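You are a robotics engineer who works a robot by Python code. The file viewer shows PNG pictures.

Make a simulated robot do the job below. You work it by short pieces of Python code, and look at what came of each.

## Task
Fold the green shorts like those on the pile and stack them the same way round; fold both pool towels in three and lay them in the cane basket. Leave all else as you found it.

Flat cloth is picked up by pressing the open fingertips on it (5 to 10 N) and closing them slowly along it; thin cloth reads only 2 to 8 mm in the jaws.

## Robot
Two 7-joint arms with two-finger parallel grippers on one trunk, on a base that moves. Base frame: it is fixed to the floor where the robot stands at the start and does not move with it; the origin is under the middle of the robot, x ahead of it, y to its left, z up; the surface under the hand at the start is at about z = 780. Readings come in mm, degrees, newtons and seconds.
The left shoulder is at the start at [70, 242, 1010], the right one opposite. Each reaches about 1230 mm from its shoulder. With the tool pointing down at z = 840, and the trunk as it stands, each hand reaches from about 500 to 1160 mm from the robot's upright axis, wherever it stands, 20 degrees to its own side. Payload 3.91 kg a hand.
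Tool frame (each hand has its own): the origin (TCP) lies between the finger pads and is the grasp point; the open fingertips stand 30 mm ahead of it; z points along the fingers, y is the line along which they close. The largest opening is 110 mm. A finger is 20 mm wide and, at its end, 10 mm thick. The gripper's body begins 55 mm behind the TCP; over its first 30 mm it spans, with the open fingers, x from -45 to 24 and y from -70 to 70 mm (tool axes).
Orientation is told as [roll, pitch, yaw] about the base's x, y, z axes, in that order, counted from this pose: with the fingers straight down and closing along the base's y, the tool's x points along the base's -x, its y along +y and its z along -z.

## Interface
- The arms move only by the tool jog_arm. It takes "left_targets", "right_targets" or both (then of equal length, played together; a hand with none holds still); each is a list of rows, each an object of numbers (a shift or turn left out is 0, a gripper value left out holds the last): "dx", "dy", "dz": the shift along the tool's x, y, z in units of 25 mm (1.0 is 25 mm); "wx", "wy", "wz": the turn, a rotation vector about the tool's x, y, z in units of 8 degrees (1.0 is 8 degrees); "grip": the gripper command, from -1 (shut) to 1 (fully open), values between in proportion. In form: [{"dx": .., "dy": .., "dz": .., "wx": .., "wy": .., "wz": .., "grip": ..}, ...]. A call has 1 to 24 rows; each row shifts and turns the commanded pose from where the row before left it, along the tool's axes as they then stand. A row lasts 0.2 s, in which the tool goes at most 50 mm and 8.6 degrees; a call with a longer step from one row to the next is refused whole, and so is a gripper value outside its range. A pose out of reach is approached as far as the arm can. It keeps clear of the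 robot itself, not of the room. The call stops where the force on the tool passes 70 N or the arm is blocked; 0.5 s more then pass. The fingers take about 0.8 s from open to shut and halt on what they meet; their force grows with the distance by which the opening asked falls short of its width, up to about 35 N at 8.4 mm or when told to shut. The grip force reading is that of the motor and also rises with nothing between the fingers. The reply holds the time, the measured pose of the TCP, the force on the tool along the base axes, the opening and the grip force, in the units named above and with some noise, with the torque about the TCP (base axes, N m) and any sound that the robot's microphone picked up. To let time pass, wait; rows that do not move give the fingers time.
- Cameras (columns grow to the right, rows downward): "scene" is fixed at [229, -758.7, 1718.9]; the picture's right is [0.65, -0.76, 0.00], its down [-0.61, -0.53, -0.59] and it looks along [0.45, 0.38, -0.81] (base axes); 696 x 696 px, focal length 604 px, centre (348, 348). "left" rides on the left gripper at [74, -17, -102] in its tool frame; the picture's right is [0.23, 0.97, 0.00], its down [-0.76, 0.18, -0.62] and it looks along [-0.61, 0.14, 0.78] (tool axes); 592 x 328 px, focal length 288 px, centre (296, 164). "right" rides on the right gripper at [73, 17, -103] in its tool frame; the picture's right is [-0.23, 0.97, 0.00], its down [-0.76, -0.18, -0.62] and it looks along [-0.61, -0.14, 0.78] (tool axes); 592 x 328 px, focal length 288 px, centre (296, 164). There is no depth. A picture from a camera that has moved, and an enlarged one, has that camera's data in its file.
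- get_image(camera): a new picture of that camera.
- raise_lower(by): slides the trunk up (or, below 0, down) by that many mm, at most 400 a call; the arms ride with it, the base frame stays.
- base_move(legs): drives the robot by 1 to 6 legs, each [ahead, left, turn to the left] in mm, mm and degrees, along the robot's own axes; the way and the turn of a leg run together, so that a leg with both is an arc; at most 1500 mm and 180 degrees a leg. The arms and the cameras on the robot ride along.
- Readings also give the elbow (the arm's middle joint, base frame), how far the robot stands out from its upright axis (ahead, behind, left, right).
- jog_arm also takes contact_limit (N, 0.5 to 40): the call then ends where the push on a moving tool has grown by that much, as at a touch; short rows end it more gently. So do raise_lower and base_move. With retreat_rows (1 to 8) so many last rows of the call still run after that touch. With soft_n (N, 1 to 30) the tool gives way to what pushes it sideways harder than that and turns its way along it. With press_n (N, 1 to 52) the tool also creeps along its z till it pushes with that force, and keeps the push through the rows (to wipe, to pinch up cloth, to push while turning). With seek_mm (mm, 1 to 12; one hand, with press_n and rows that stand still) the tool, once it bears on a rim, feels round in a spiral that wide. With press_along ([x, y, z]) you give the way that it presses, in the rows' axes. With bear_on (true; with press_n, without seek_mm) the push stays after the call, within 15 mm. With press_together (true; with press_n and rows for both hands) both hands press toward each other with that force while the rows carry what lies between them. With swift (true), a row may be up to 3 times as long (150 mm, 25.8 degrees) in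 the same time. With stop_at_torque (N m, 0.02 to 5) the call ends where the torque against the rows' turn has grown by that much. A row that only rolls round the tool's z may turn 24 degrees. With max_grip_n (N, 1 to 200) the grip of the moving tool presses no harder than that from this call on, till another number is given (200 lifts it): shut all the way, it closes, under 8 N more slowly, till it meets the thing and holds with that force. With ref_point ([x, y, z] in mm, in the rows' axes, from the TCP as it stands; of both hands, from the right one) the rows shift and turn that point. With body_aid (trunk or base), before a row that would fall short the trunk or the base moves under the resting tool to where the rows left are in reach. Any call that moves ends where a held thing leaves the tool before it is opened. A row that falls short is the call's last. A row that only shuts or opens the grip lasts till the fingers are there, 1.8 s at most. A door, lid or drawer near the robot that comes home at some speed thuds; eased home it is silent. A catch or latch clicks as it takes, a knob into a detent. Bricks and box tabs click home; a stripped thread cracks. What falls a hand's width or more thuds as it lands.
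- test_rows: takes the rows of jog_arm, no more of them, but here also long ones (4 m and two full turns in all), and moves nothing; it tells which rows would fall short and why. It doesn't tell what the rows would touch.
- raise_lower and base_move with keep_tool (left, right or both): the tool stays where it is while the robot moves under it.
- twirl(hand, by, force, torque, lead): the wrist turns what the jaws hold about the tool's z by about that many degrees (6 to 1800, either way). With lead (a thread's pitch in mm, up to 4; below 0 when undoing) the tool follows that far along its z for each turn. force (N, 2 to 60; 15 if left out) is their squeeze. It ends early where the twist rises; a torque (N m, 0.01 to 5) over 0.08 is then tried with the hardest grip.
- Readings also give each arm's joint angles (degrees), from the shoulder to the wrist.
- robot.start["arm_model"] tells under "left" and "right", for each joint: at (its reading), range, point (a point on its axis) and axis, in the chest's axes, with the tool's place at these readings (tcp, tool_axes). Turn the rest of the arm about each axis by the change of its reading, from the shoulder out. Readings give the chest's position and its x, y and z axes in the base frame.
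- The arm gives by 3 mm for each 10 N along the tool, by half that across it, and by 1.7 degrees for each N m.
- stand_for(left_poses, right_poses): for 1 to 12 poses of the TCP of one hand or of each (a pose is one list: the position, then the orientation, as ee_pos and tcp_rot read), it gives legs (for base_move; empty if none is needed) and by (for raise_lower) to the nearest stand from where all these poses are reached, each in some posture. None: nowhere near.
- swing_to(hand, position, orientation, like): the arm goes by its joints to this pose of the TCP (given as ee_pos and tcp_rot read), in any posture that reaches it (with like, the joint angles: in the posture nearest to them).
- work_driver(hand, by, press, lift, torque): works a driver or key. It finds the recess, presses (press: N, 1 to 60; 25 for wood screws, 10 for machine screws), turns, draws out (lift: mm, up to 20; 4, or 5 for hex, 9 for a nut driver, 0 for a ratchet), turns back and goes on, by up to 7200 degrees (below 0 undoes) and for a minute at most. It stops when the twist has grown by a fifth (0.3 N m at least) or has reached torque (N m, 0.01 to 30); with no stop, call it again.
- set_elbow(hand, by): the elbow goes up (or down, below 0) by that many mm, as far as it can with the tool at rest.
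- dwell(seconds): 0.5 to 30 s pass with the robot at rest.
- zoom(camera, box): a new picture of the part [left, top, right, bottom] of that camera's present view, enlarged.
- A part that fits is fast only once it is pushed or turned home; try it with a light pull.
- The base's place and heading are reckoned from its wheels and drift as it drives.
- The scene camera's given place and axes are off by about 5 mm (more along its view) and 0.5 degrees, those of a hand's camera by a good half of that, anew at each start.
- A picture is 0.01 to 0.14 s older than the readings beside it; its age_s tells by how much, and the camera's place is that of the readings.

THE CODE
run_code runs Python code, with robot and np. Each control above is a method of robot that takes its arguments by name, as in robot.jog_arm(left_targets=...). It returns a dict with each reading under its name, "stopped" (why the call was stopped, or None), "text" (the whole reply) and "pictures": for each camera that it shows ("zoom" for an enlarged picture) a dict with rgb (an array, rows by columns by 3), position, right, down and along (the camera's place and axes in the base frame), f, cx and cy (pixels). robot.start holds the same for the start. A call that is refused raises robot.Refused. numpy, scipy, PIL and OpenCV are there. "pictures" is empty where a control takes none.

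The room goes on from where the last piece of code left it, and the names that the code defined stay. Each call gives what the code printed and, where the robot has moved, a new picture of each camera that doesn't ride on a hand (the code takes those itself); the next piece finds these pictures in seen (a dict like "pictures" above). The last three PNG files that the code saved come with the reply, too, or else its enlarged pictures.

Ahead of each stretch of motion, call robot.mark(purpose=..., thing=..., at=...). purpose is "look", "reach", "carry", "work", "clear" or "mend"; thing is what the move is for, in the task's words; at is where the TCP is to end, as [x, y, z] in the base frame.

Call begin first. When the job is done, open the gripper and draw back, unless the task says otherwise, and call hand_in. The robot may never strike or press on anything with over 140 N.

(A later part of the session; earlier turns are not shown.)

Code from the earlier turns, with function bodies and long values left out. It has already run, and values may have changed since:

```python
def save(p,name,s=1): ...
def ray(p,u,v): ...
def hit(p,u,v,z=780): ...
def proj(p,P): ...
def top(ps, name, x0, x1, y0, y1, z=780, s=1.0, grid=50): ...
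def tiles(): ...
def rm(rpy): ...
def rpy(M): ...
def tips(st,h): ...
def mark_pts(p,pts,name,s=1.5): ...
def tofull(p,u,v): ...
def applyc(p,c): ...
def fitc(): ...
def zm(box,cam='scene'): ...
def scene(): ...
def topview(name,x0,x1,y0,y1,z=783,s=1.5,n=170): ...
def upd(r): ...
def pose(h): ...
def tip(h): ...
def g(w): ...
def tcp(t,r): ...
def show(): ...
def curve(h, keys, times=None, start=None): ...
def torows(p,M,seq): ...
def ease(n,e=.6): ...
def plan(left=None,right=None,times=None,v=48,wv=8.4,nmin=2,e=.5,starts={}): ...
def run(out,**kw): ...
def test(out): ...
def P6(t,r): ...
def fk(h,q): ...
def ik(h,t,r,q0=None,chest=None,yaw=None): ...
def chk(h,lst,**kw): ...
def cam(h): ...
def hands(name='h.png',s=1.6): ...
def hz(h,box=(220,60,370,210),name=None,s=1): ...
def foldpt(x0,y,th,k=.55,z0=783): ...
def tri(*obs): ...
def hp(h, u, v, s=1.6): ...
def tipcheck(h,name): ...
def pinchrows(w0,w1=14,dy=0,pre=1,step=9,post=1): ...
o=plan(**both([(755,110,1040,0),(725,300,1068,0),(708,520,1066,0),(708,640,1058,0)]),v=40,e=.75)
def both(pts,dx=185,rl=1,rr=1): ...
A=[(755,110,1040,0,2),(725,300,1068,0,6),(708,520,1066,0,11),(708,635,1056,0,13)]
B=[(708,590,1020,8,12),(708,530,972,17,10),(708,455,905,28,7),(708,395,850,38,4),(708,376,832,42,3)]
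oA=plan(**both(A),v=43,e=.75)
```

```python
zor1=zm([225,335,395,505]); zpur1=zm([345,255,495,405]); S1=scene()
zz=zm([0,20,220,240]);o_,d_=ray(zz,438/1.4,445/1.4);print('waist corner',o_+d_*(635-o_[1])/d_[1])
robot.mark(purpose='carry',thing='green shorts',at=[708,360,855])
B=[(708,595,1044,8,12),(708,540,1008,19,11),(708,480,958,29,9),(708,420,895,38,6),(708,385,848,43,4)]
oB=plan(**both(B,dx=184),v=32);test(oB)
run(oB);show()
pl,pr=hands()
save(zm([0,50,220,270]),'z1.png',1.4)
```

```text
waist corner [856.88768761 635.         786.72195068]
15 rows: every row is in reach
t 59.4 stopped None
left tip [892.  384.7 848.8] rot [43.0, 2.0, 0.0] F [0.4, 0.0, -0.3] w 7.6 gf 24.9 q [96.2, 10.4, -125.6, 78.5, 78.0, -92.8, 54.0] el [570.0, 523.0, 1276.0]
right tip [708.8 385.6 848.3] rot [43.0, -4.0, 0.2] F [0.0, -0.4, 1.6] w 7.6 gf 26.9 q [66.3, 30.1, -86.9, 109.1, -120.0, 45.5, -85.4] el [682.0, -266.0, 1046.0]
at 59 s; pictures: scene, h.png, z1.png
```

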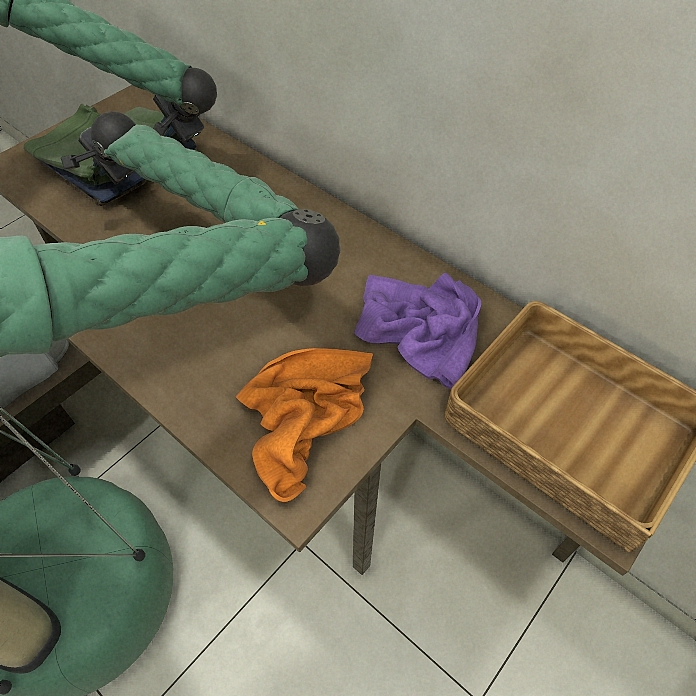

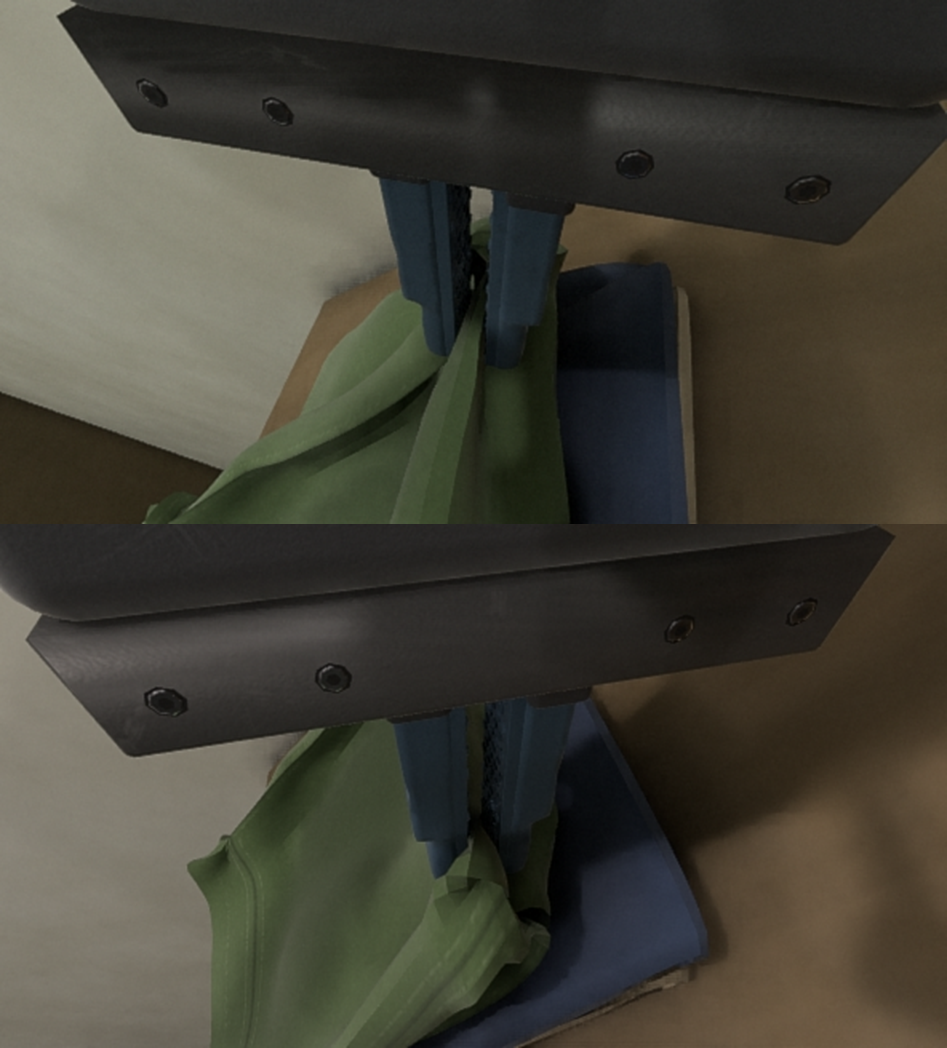

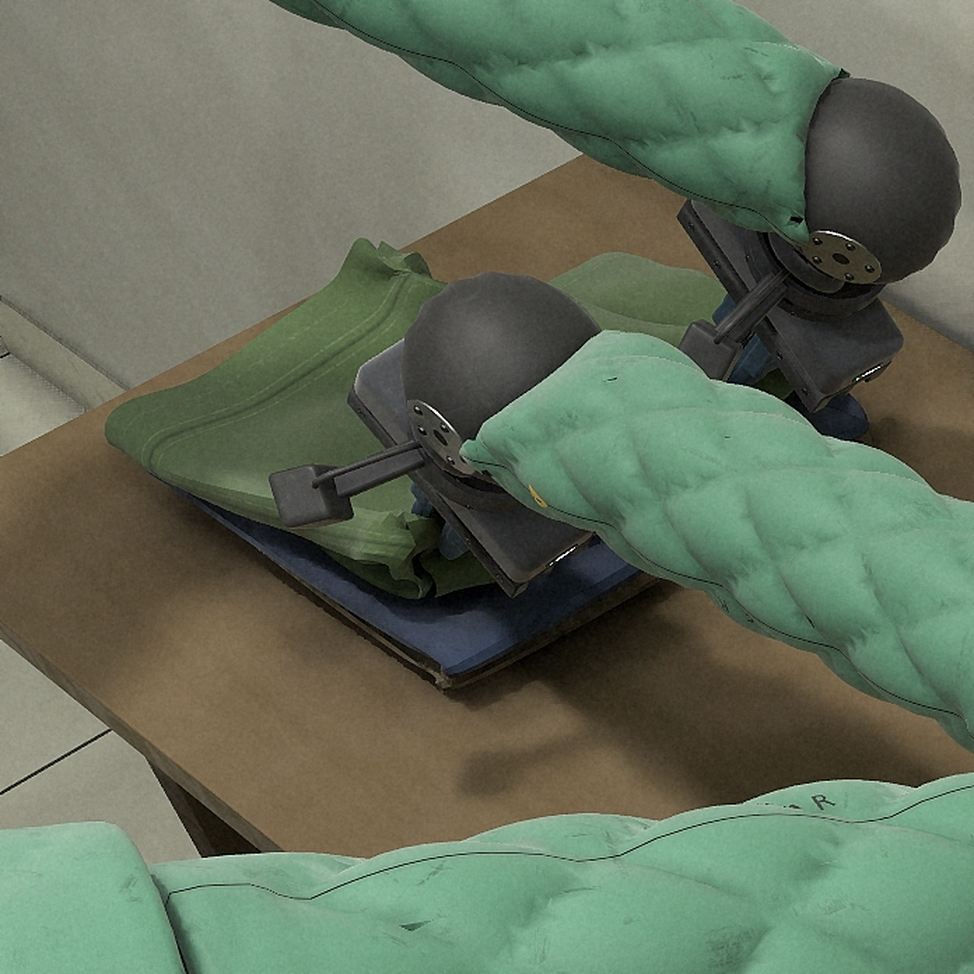

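```python
zz=zm([0,50,220,270])
for z in(815,825,835):print(z,'waist near',hit(zz,108/1.4,432/1.4,z).round(),'waist far',hit(zz,360/1.4,240/1.4,z).round(),'fold near',hit(zz,425/1.4,597/1.4,z).round())
print('waist far',tri((zz,360/1.4,240/1.4),(pr,*hp('right',189,862))))
print('fold near',tri((zz,432/1.4,585/1.4),(pr,*hp('right',548,935))))
print('blue fold near',tri((zz,447/1.4,672/1.4),(pr,*hp('right',703,955))))
```

```text
815 waist near [655. 636. 815.] waist far [850. 686. 815.] fold near [686. 392. 815.]
825 waist near [650. 620. 825.] waist far [843. 670. 825.] fold near [681. 379. 825.]
835 waist near [645. 605. 835.] waist far [836. 654. 835.] fold near [676. 366. 835.]
waist far (array([809.1, 583.7, 876.2]), [2.9, 2.9])
fold near (array([685.4, 379.2, 828.5]), [1.5, 1.5])
blue fold near (array([664.8, 344.8, 807.6]), [2.0, 2.0])
at 59 s; pictures: 146_zoom.png
```

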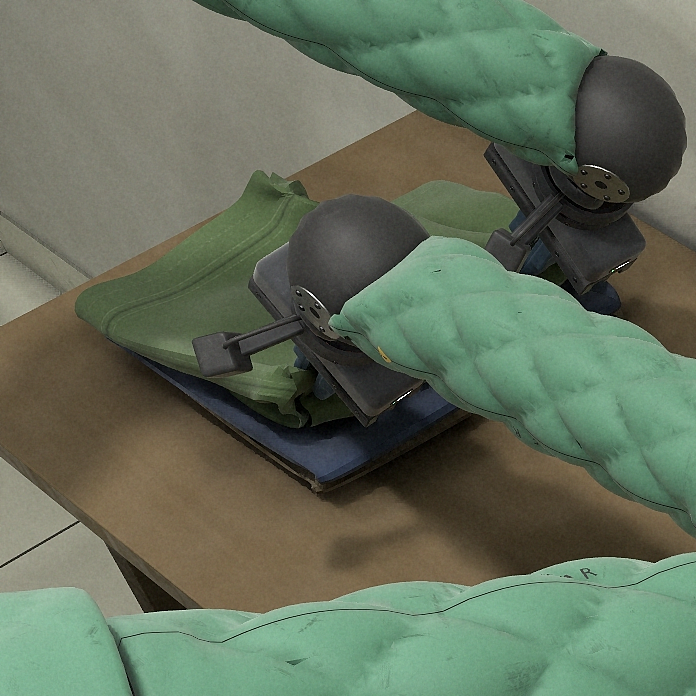

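```python
save(zm([60,85,180,205]),'z1.png',1.5)
hz('right',(330,0,560,220),s=1.8);hz('left',(290,0,540,220),s=1.8)
```

```text
at 59 s; pictures: z1.png, hz_right.png, hz_left.png
```

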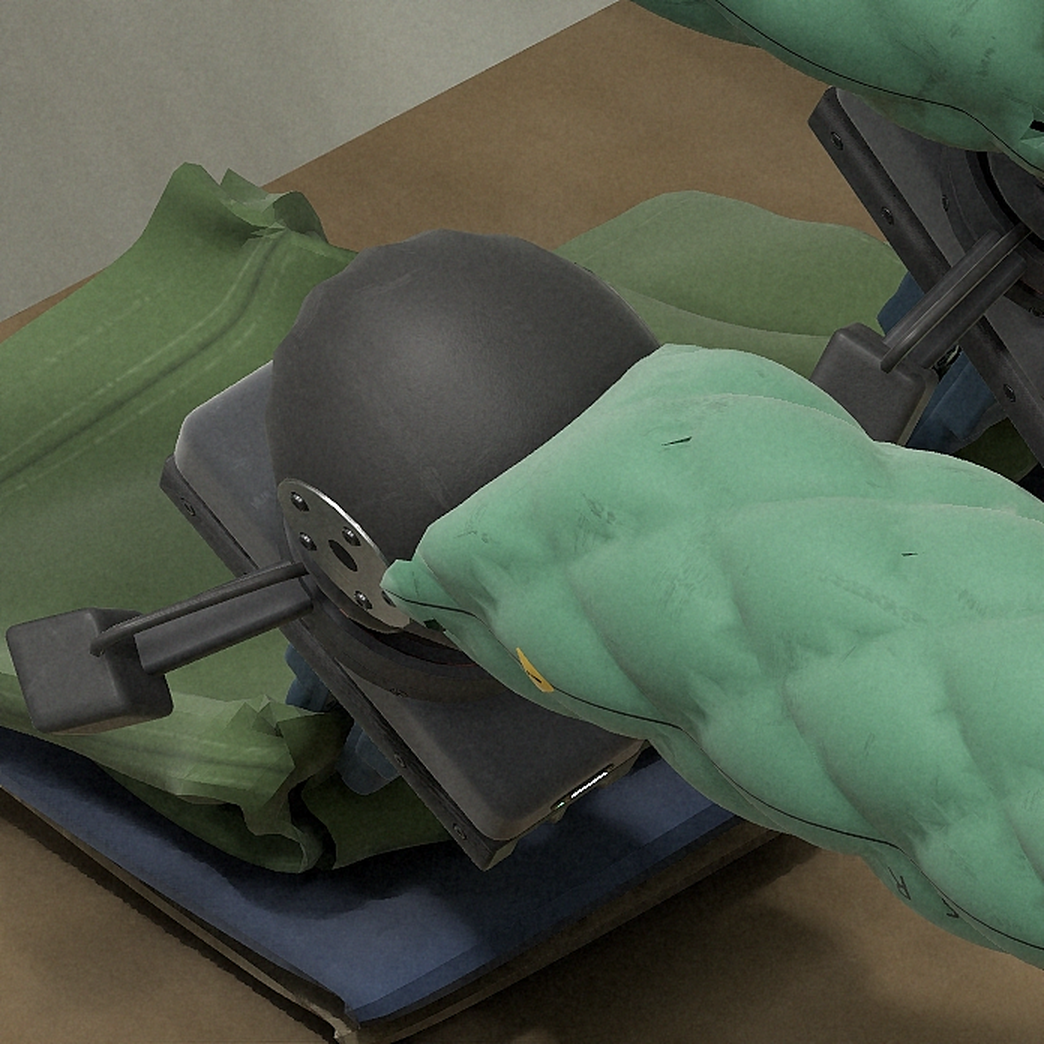

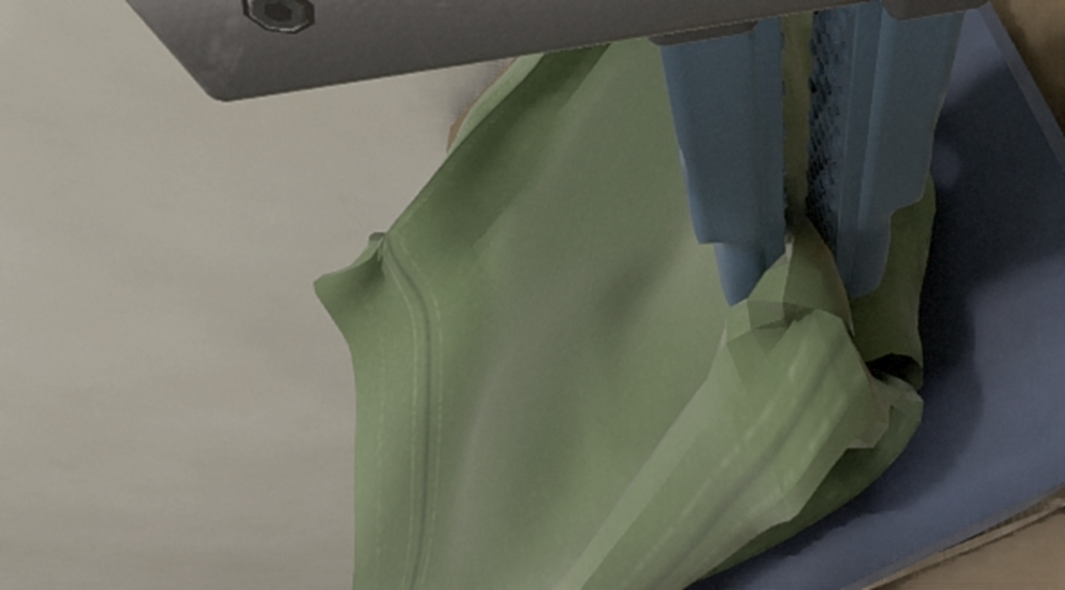

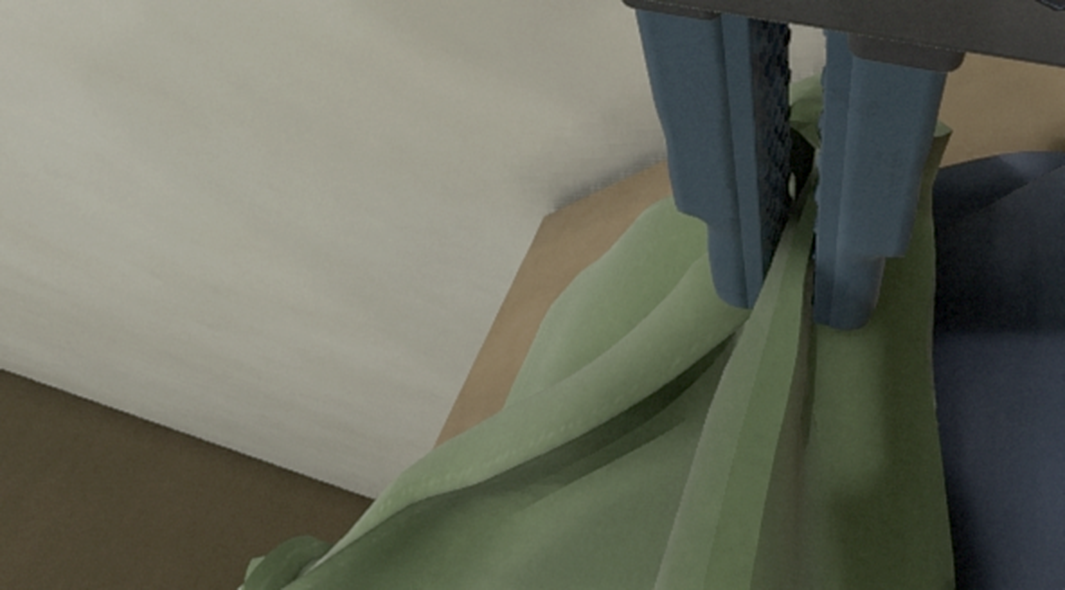

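```python
robot.mark(purpose='carry',thing='green shorts',at=[700,328,858])
o=plan(**both([(700,348,838,48,3)],dx=186),v=14);test(o)
run(o);show()
pl,pr=hands()
zz=zm([10,70,210,270]);save(zz,'z1.png',1.5)
```

```text
4 rows: every row is in reach
t 60.8 stopped None
left tip [885.7 348.4 837.8] rot [47.9, 1.3, -0.2] F [-0.7, 0.4, -0.6] w 7.6 gf 24.5 q [94.9, 6.3, -126.5, 77.7, 76.5, -96.4, 57.4] el [583.0, 487.0, 1264.0]
right tip [700.2 348.5 837.2] rot [48.0, -3.1, -0.1] F [0.9, 0.4, 1.1] w 7.6 gf 27.1 q [62.7, 35.2, -86.0, 112.3, -120.9, 39.5, -87.2] el [661.0, -315.0, 1030.0]
at 61 s; pictures: scene, h.png, z1.png
```

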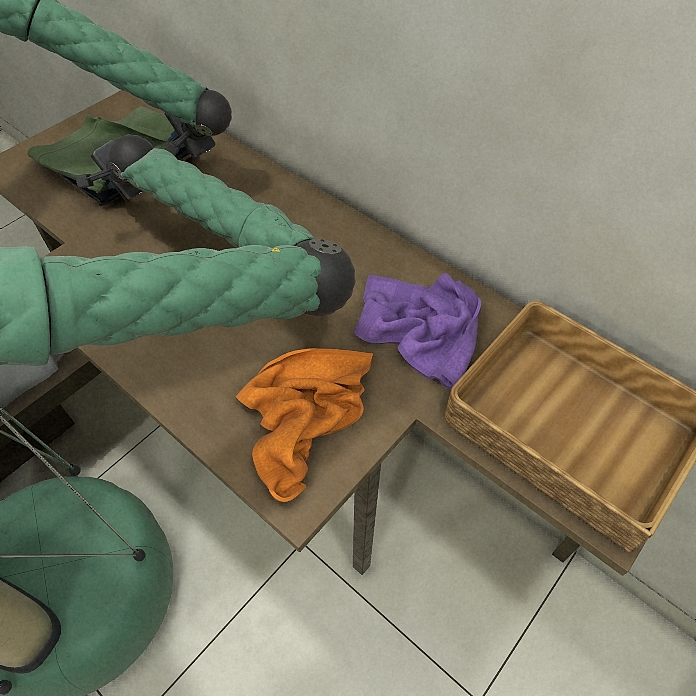

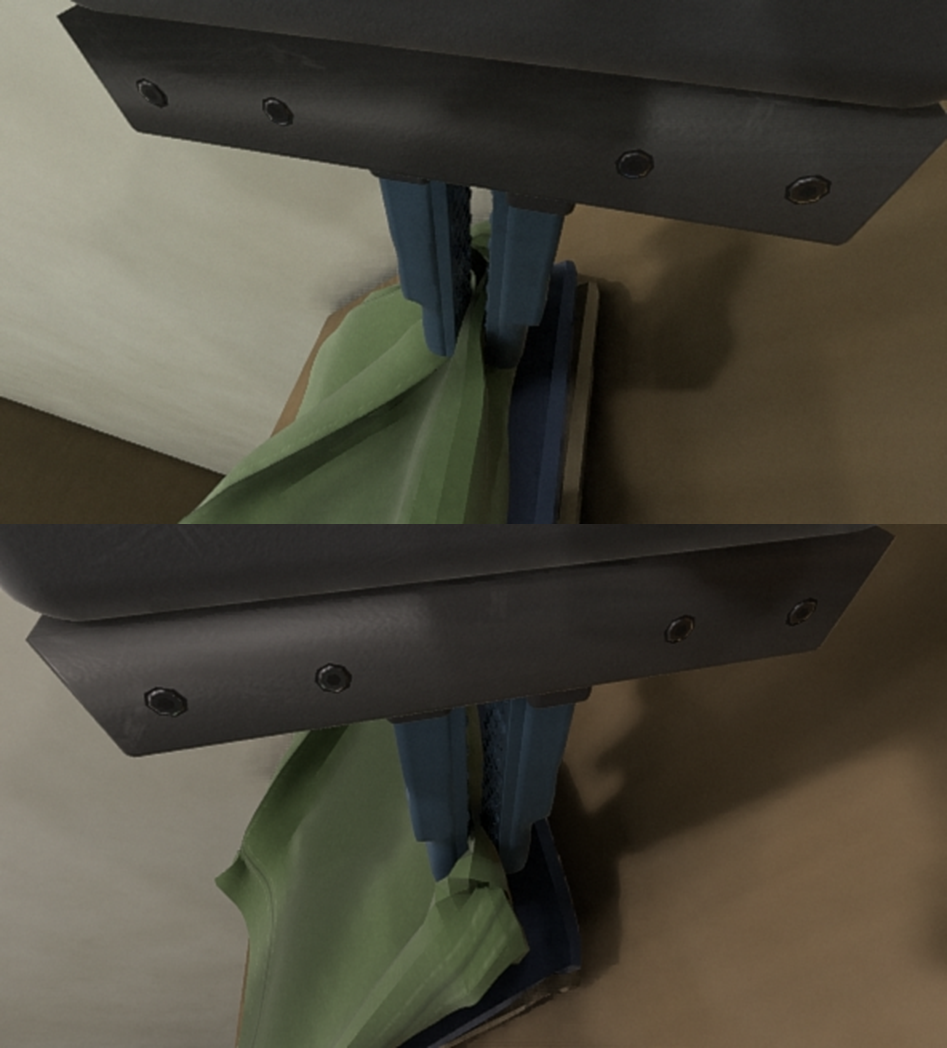

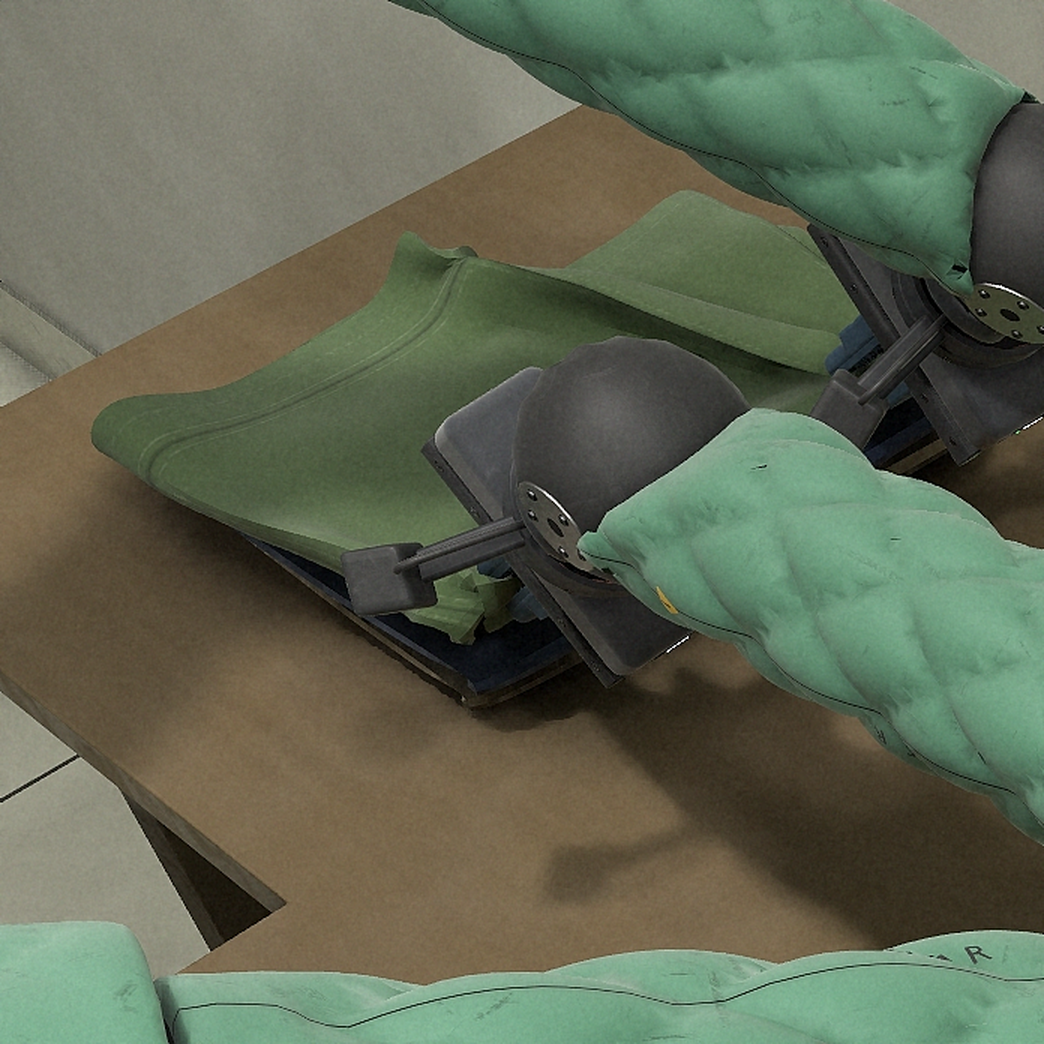

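```python
print('waist far',tri((zz,408/1.5,233/1.5),(pr,*hp('right',215,880))))
print('band junction',tri((zz,470/1.5,258/1.5),(pr,*hp('right',243,855))))
print('fold near',tri((zz,470/1.5,642/1.5),(pr,*hp('right',527,952))))
for z in(815,825,835,850):print(z,'waist near',hit(zz,92/1.5,437/1.5,z).round(),'hem',hit(zz,690/1.5,190/1.5,z).round())
save(zm([20,130,130,220]),'z1.png',1.5)
hz('right',(140,0,400,200),s=1.8);hz('left',(200,0,480,220),s=1.8)
```

```text
waist far (array([807.4, 566.8, 857. ]), [1.8, 1.8])
band junction (array([820.5, 546.8, 846.7]), [0.4, 0.4])
fold near (array([668.4, 344.4, 828.7]), [0.1, 0.1])
815 waist near [647. 609. 815.] hem [947. 560. 815.]
825 waist near [642. 594. 825.] hem [939. 545. 825.]
835 waist near [637. 579. 835.] hem [931. 530. 835.]
850 waist near [630. 556. 850.] hem [919. 508. 850.]
at 61 s; pictures: z1.png, hz_right.png, hz_left.png
```

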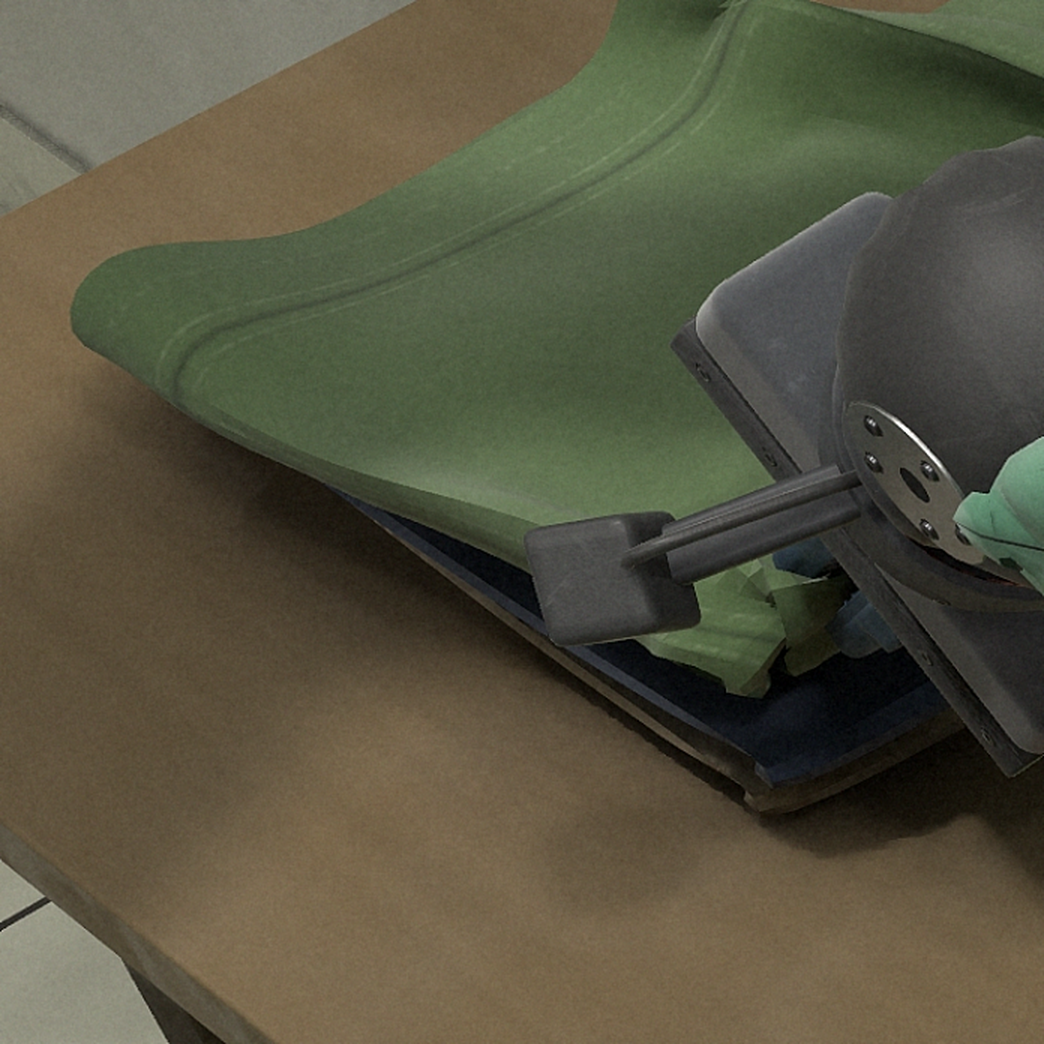

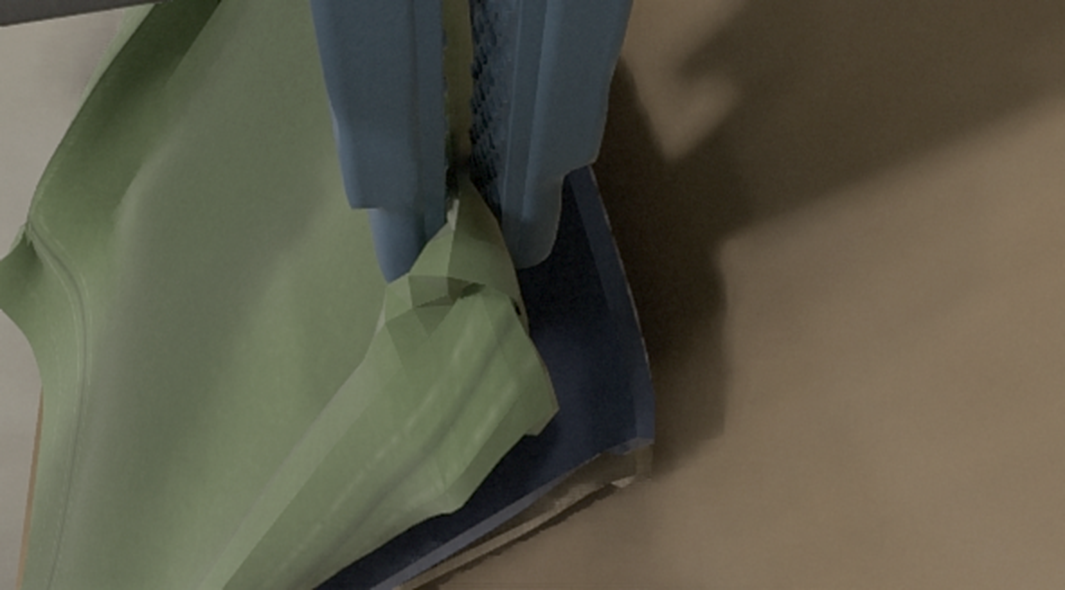

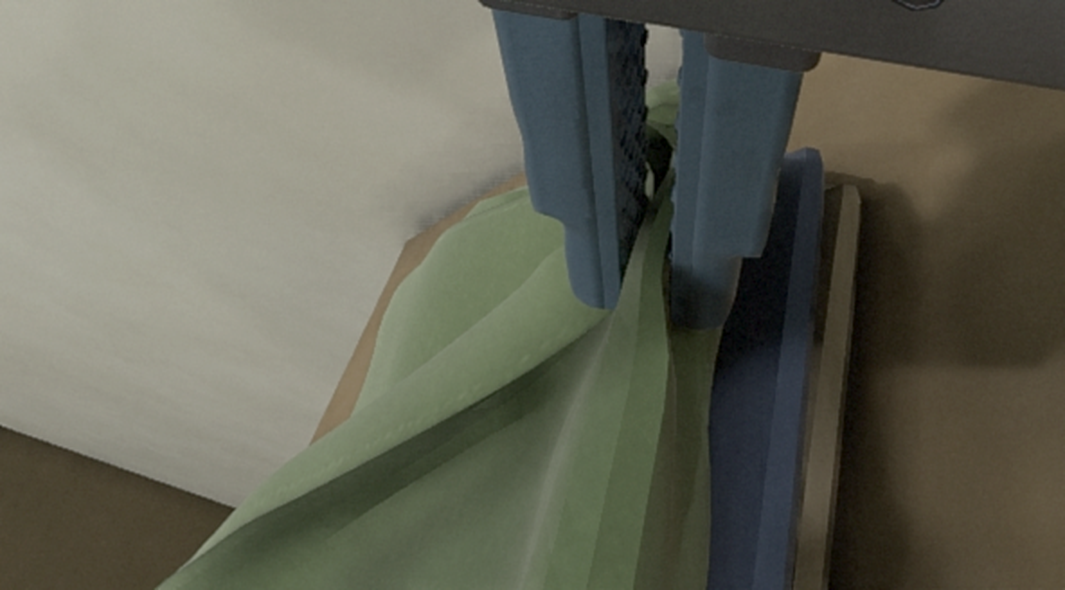

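```python
robot.mark(purpose='carry',thing='green shorts',at=[711,326,857])
o=plan(**both([(711,347,836,48,3)],dx=186),nmin=2)
for h in o:o[h]+=[{'grip':g(34)}]
run(o)
robot.mark(purpose='clear',thing='green shorts',at=[700,200,960])
o=plan(left=[((897,310,862),(48,1.5,0)),((895,280,900),(35,0,0)),((870,330,990),(0,0,0))],right=[((711,310,862),(48,-3,0)),((705,260,895),(35,0,0)),((640,150,960),(0,0,0))],times=[.22,.45,1],v=40)
test(o);run(o);show()
pl,pr=hands()
zz=zm([10,70,210,270]);save(zz,'z1.png',1.5)
```

```text
10 rows: every row is in reach
t 64.5 stopped None
left tip [871.1 330.1 989.8] rot [0.0, -0.1, 0.2] F [0.0, 0.4, -0.3] w 34.6 gf 0.1 q [97.8, 27.5, -103.4, 89.6, 96.5, -80.0, 46.3] el [489.0, 657.0, 1299.0]
right tip [640.8 150.1 960.6] rot [-0.1, 0.0, 0.1] F [-0.1, 0.1, -0.2] w 34.6 gf 0.0 q [87.1, 40.1, -93.3, 127.1, -95.5, 87.3, -78.4] el [693.0, -347.0, 1215.0]
at 65 s; pictures: scene, h.png, z1.png
```

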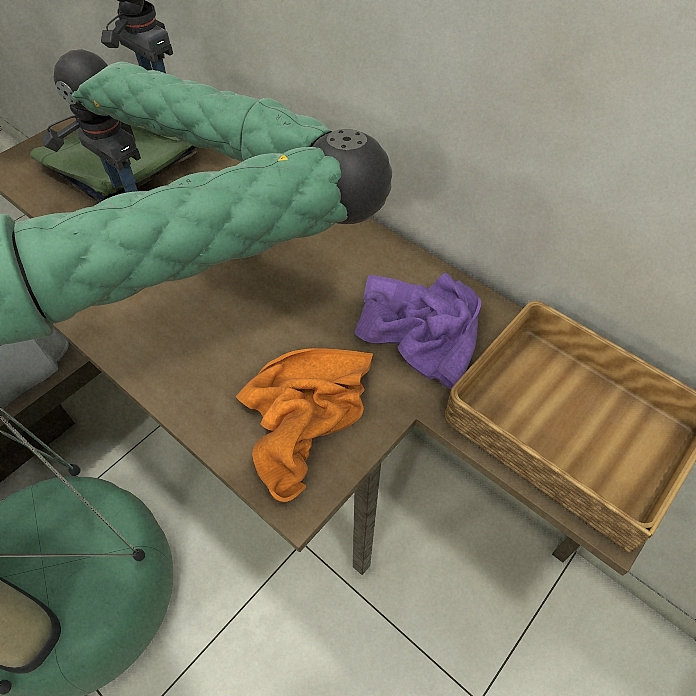

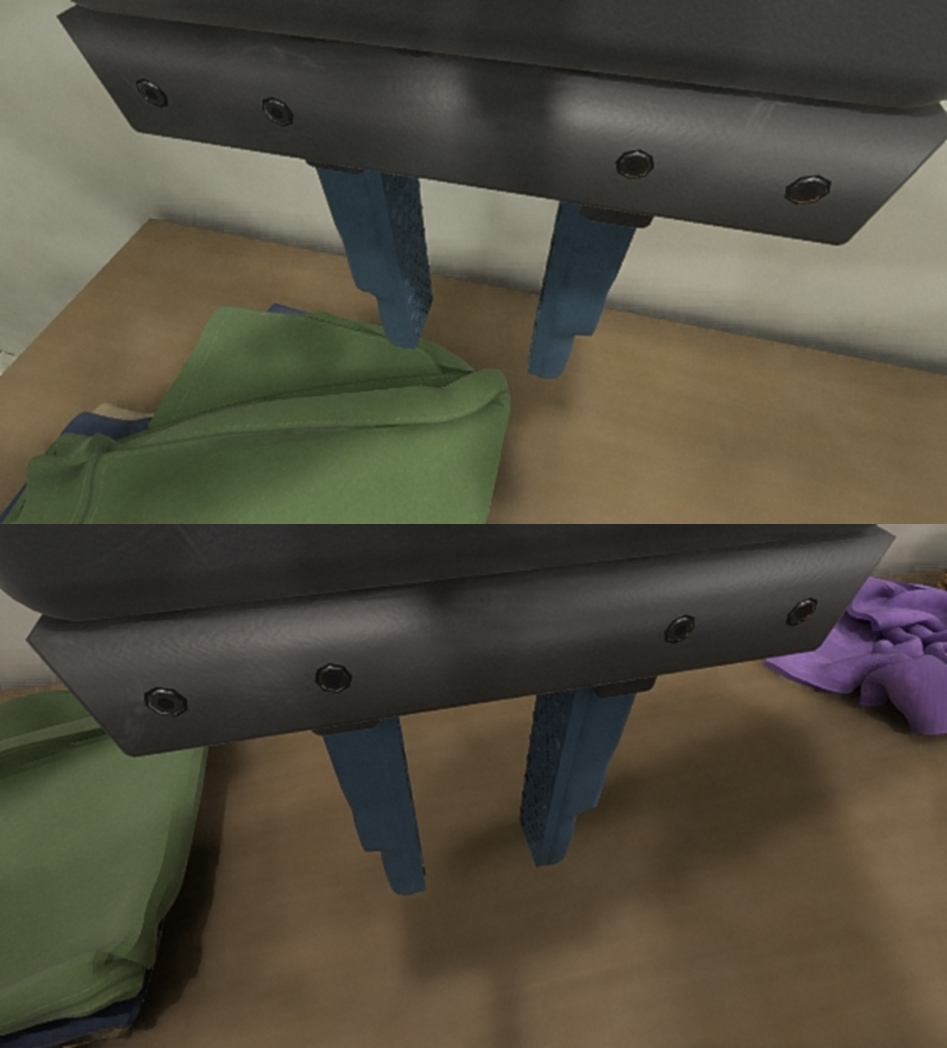

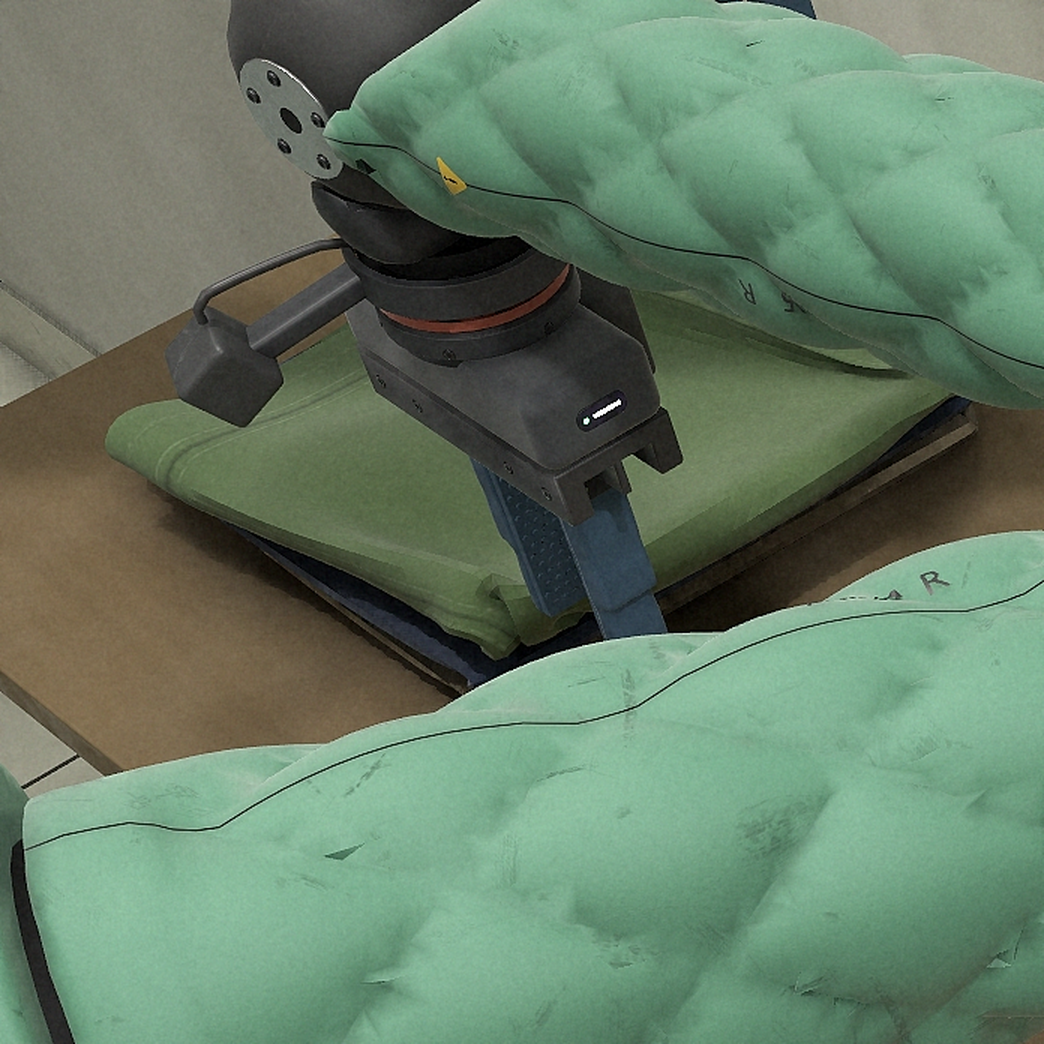

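```python
top([pl],'tl.png',740,1040,280,700,z=815,s=3,grid=20)
top([S1,zor1,zpur1],'top.png',400,1050,-560,-180,z=785,s=2.2)
hz('left',(270,0,592,170),s=2.4)
```

```text
at 65 s; pictures: tl.png, top.png, hz_left.png
```

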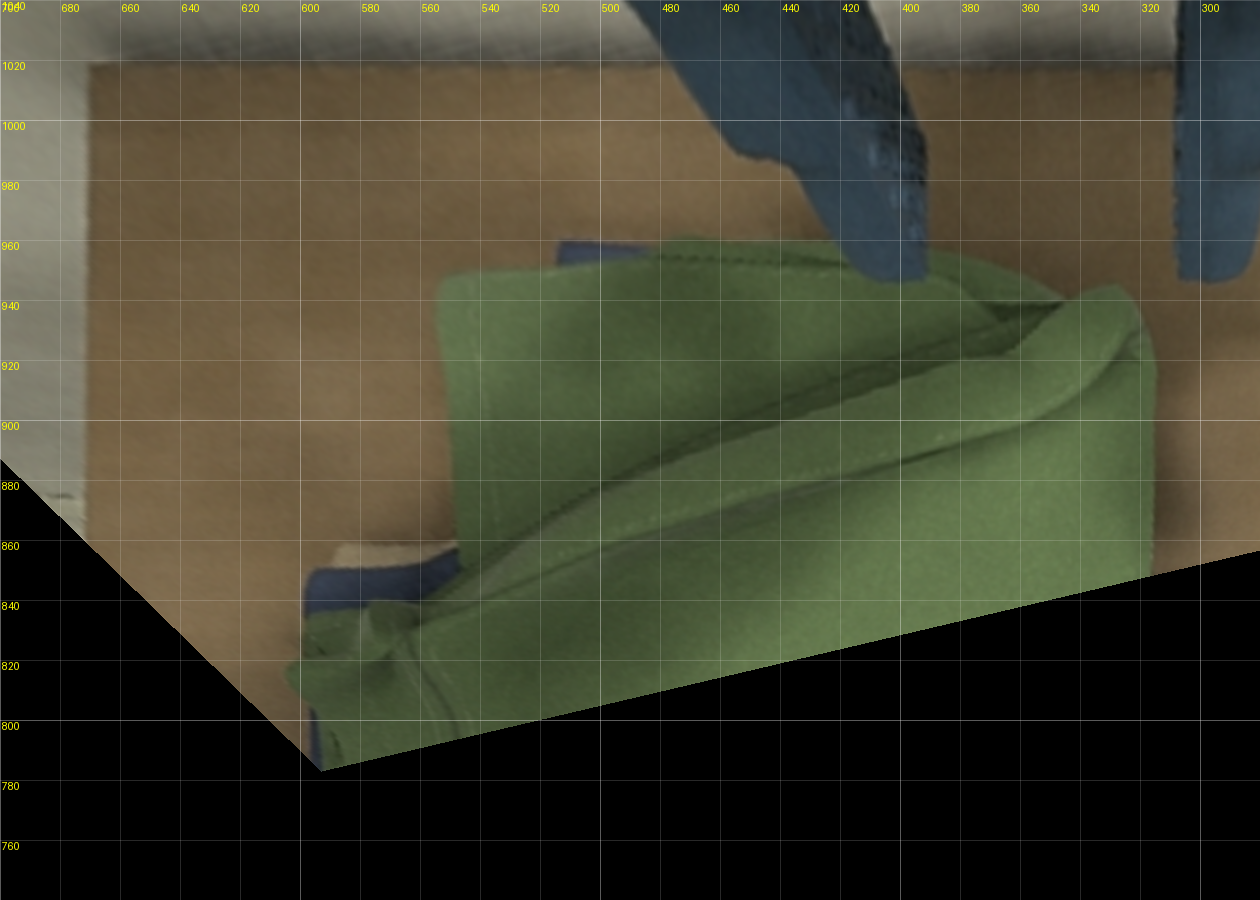

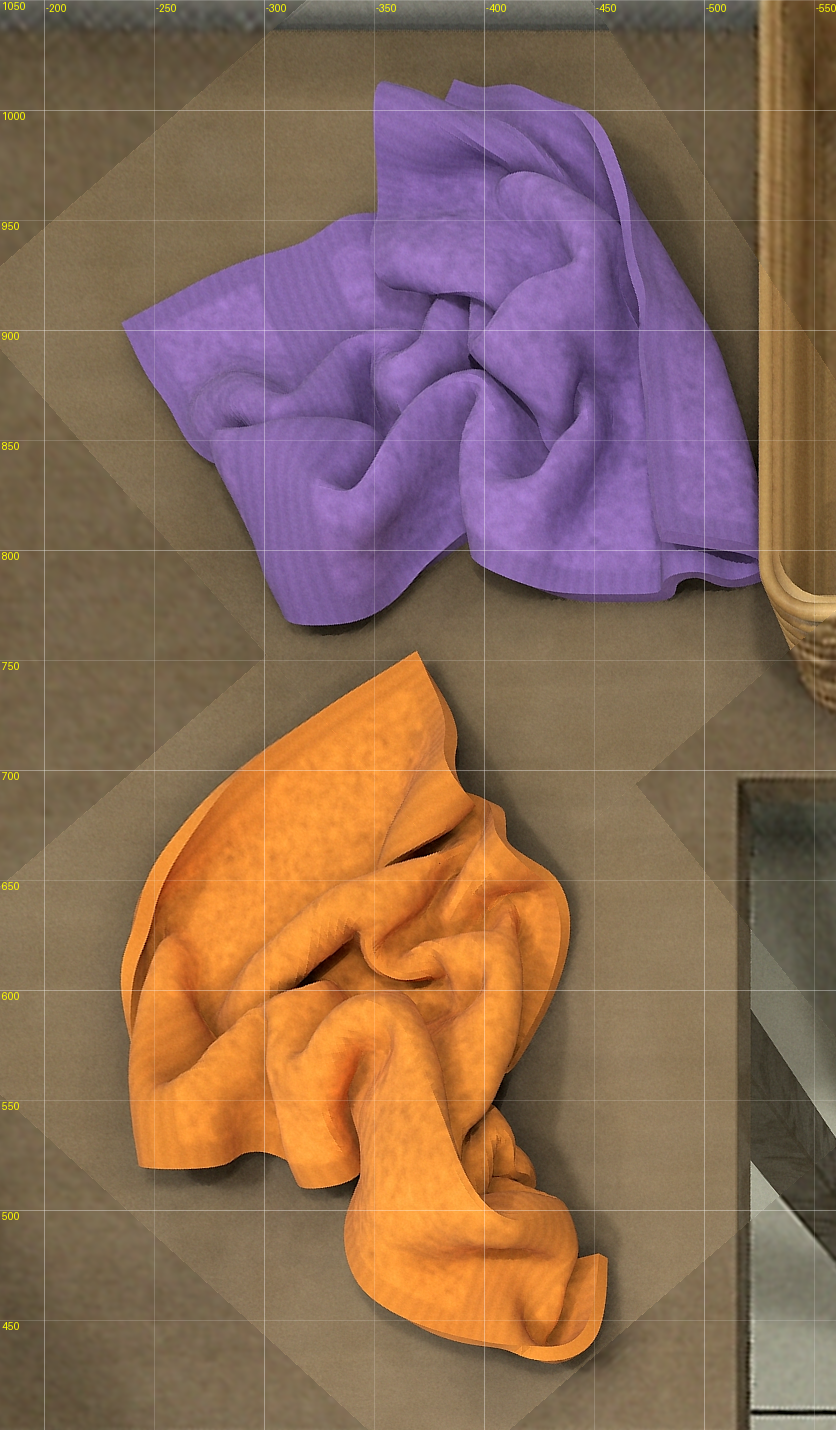

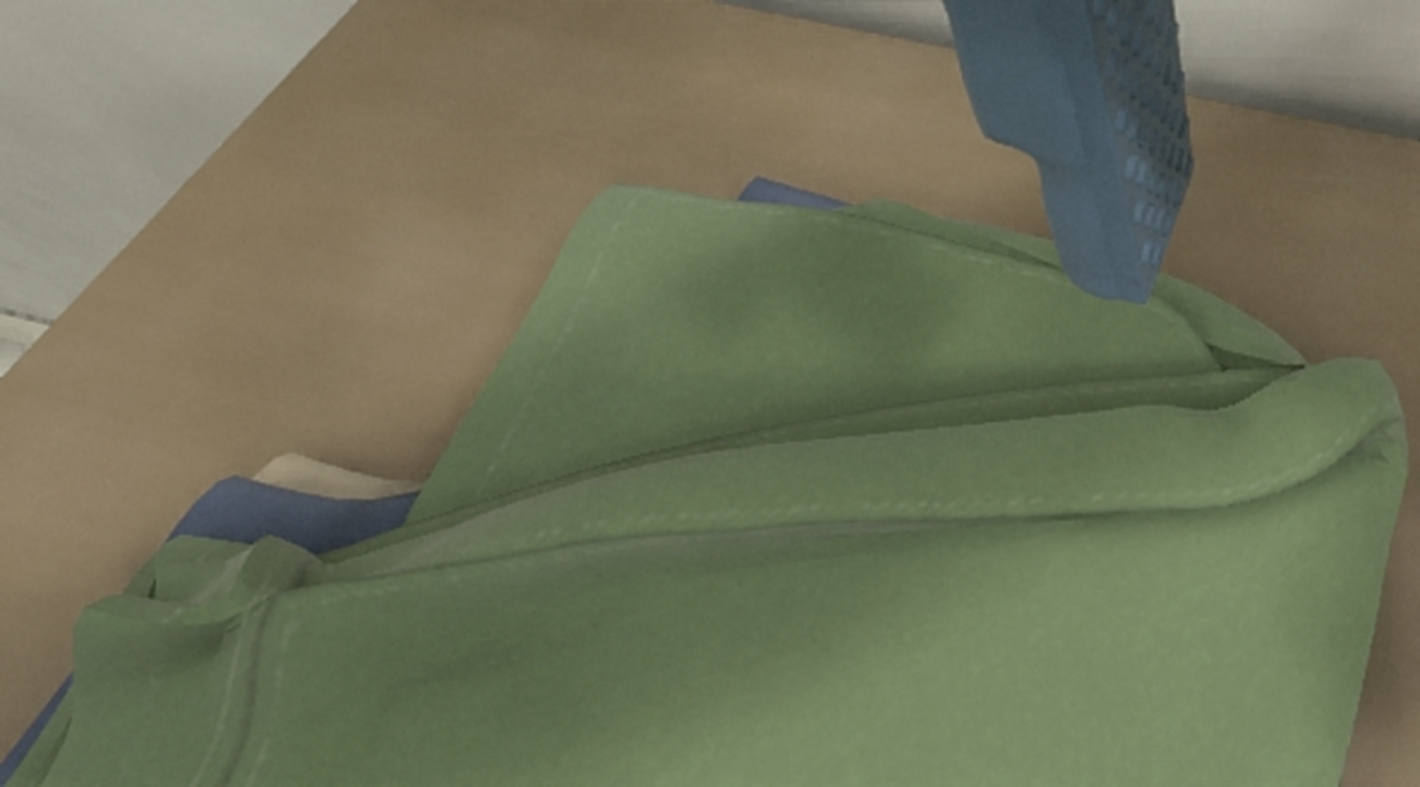

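```python
def l2(u,v,z): return hit(pl,*hp('left',u,v),z)
for z in (815,825,835,845):
    print(z,'L seam',[l2(u,v,z)[:2].round().tolist() for u,v in[(250,431),(330,424),(420,424),(470,416)]],'R seam',[hit(pr,*hp('right',u,v),z)[:2].round().tolist() for u,v in[(3,752),(45,741),(85,733)]])
    print('   fold edge L',l2(492,500,z)[:2].round(),'R',hit(pr,*hp('right',192,830),z)[:2].round())
hz('right',(440,100,592,250),s=2)
```

```text
815 L seam [[865.0, 479.0], [881.0, 430.0], [895.0, 372.0], [908.0, 340.0]] R seam [[905.0, 484.0], [912.0, 455.0], [915.0, 425.0]]
   fold edge L [861. 316.] R [790. 322.]
825 L seam [[862.0, 474.0], [878.0, 426.0], [892.0, 370.0], [904.0, 340.0]] R seam [[893.0, 472.0], [899.0, 444.0], [902.0, 416.0]]
   fold edge L [859. 315.] R [782. 317.]
835 L seam [[860.0, 469.0], [876.0, 422.0], [888.0, 368.0], [901.0, 339.0]] R seam [[881.0, 461.0], [887.0, 434.0], [890.0, 406.0]]
   fold edge L [857. 315.] R [774. 311.]
845 L seam [[858.0, 463.0], [873.0, 419.0], [885.0, 366.0], [897.0, 338.0]] R seam [[869.0, 450.0], [875.0, 424.0], [877.0, 397.0]]
   fold edge L [855. 315.] R [766. 306.]
at 65 s; pictures: hz_right.png
```

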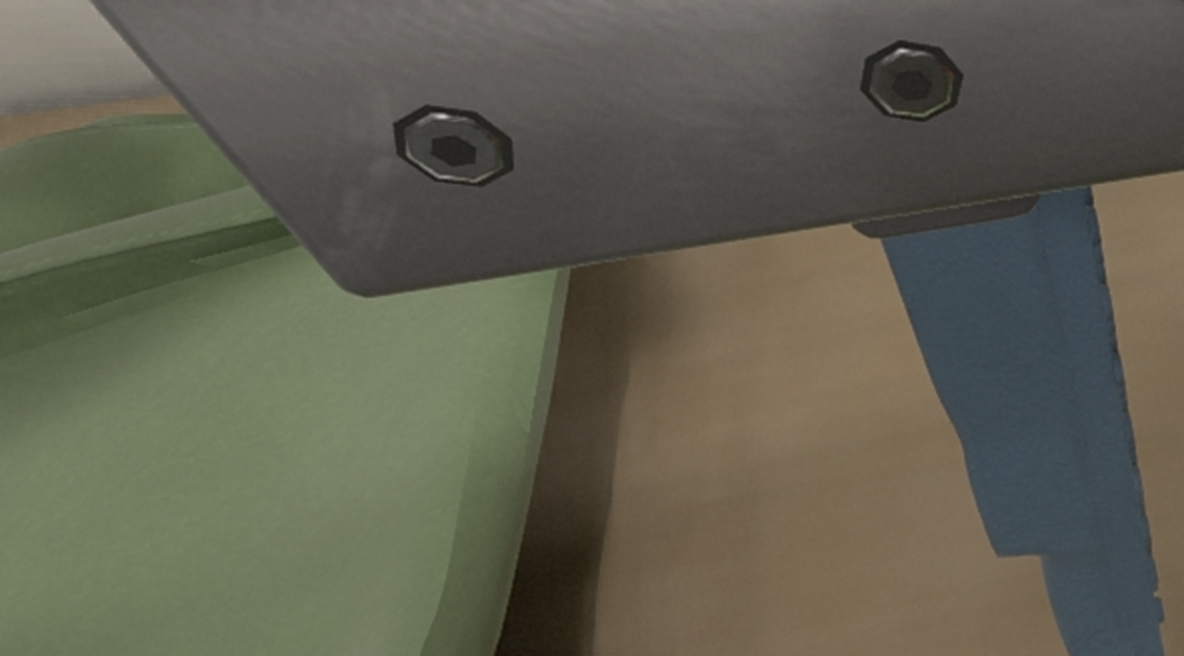

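```python
robot.mark(purpose='work',thing='green shorts',at=[930,432,866])
o=plan(left=[((838,398,880),(0,0,12),62),((842,404,836),(0,0,15),62),((880,415,833),(0,0,15),62),((925,428,835),(0,0,15),62),((935,425,870),(0,0,12),62),((880,380,975),(0,0,0),62)],times=[4.5,7,10,13.5,15.5,20],v=45,nmin=20,e=.3)
test(o);run(o);show()
pl=cam('left');top([pl],'tl.png',740,1040,280,700,z=825,s=3,grid=20)
hz('left',(200,0,592,200),s=2.4)
```

```text
20 rows: every row is in reach
t 69.1 stopped None
left tip [879.6 380.  974.1] rot [0.0, 0.0, -0.1] F [0.0, 0.1, -0.5] w 62.6 gf 0.1 q [96.5, 30.1, -103.7, 87.6, 95.6, -79.6, 41.7] el [475.0, 676.0, 1288.0]
right tip [640.6 150.5 960. ] rot [-0.2, 0.1, 0.1] F [-0.2, 0.0, -0.1] w 34.6 gf 0.1 q [87.2, 40.1, -93.8, 127.0, -95.6, 87.0, -78.4] el [693.0, -347.0, 1218.0]
at 69 s; pictures: scene, tl.png, hz_left.png
```

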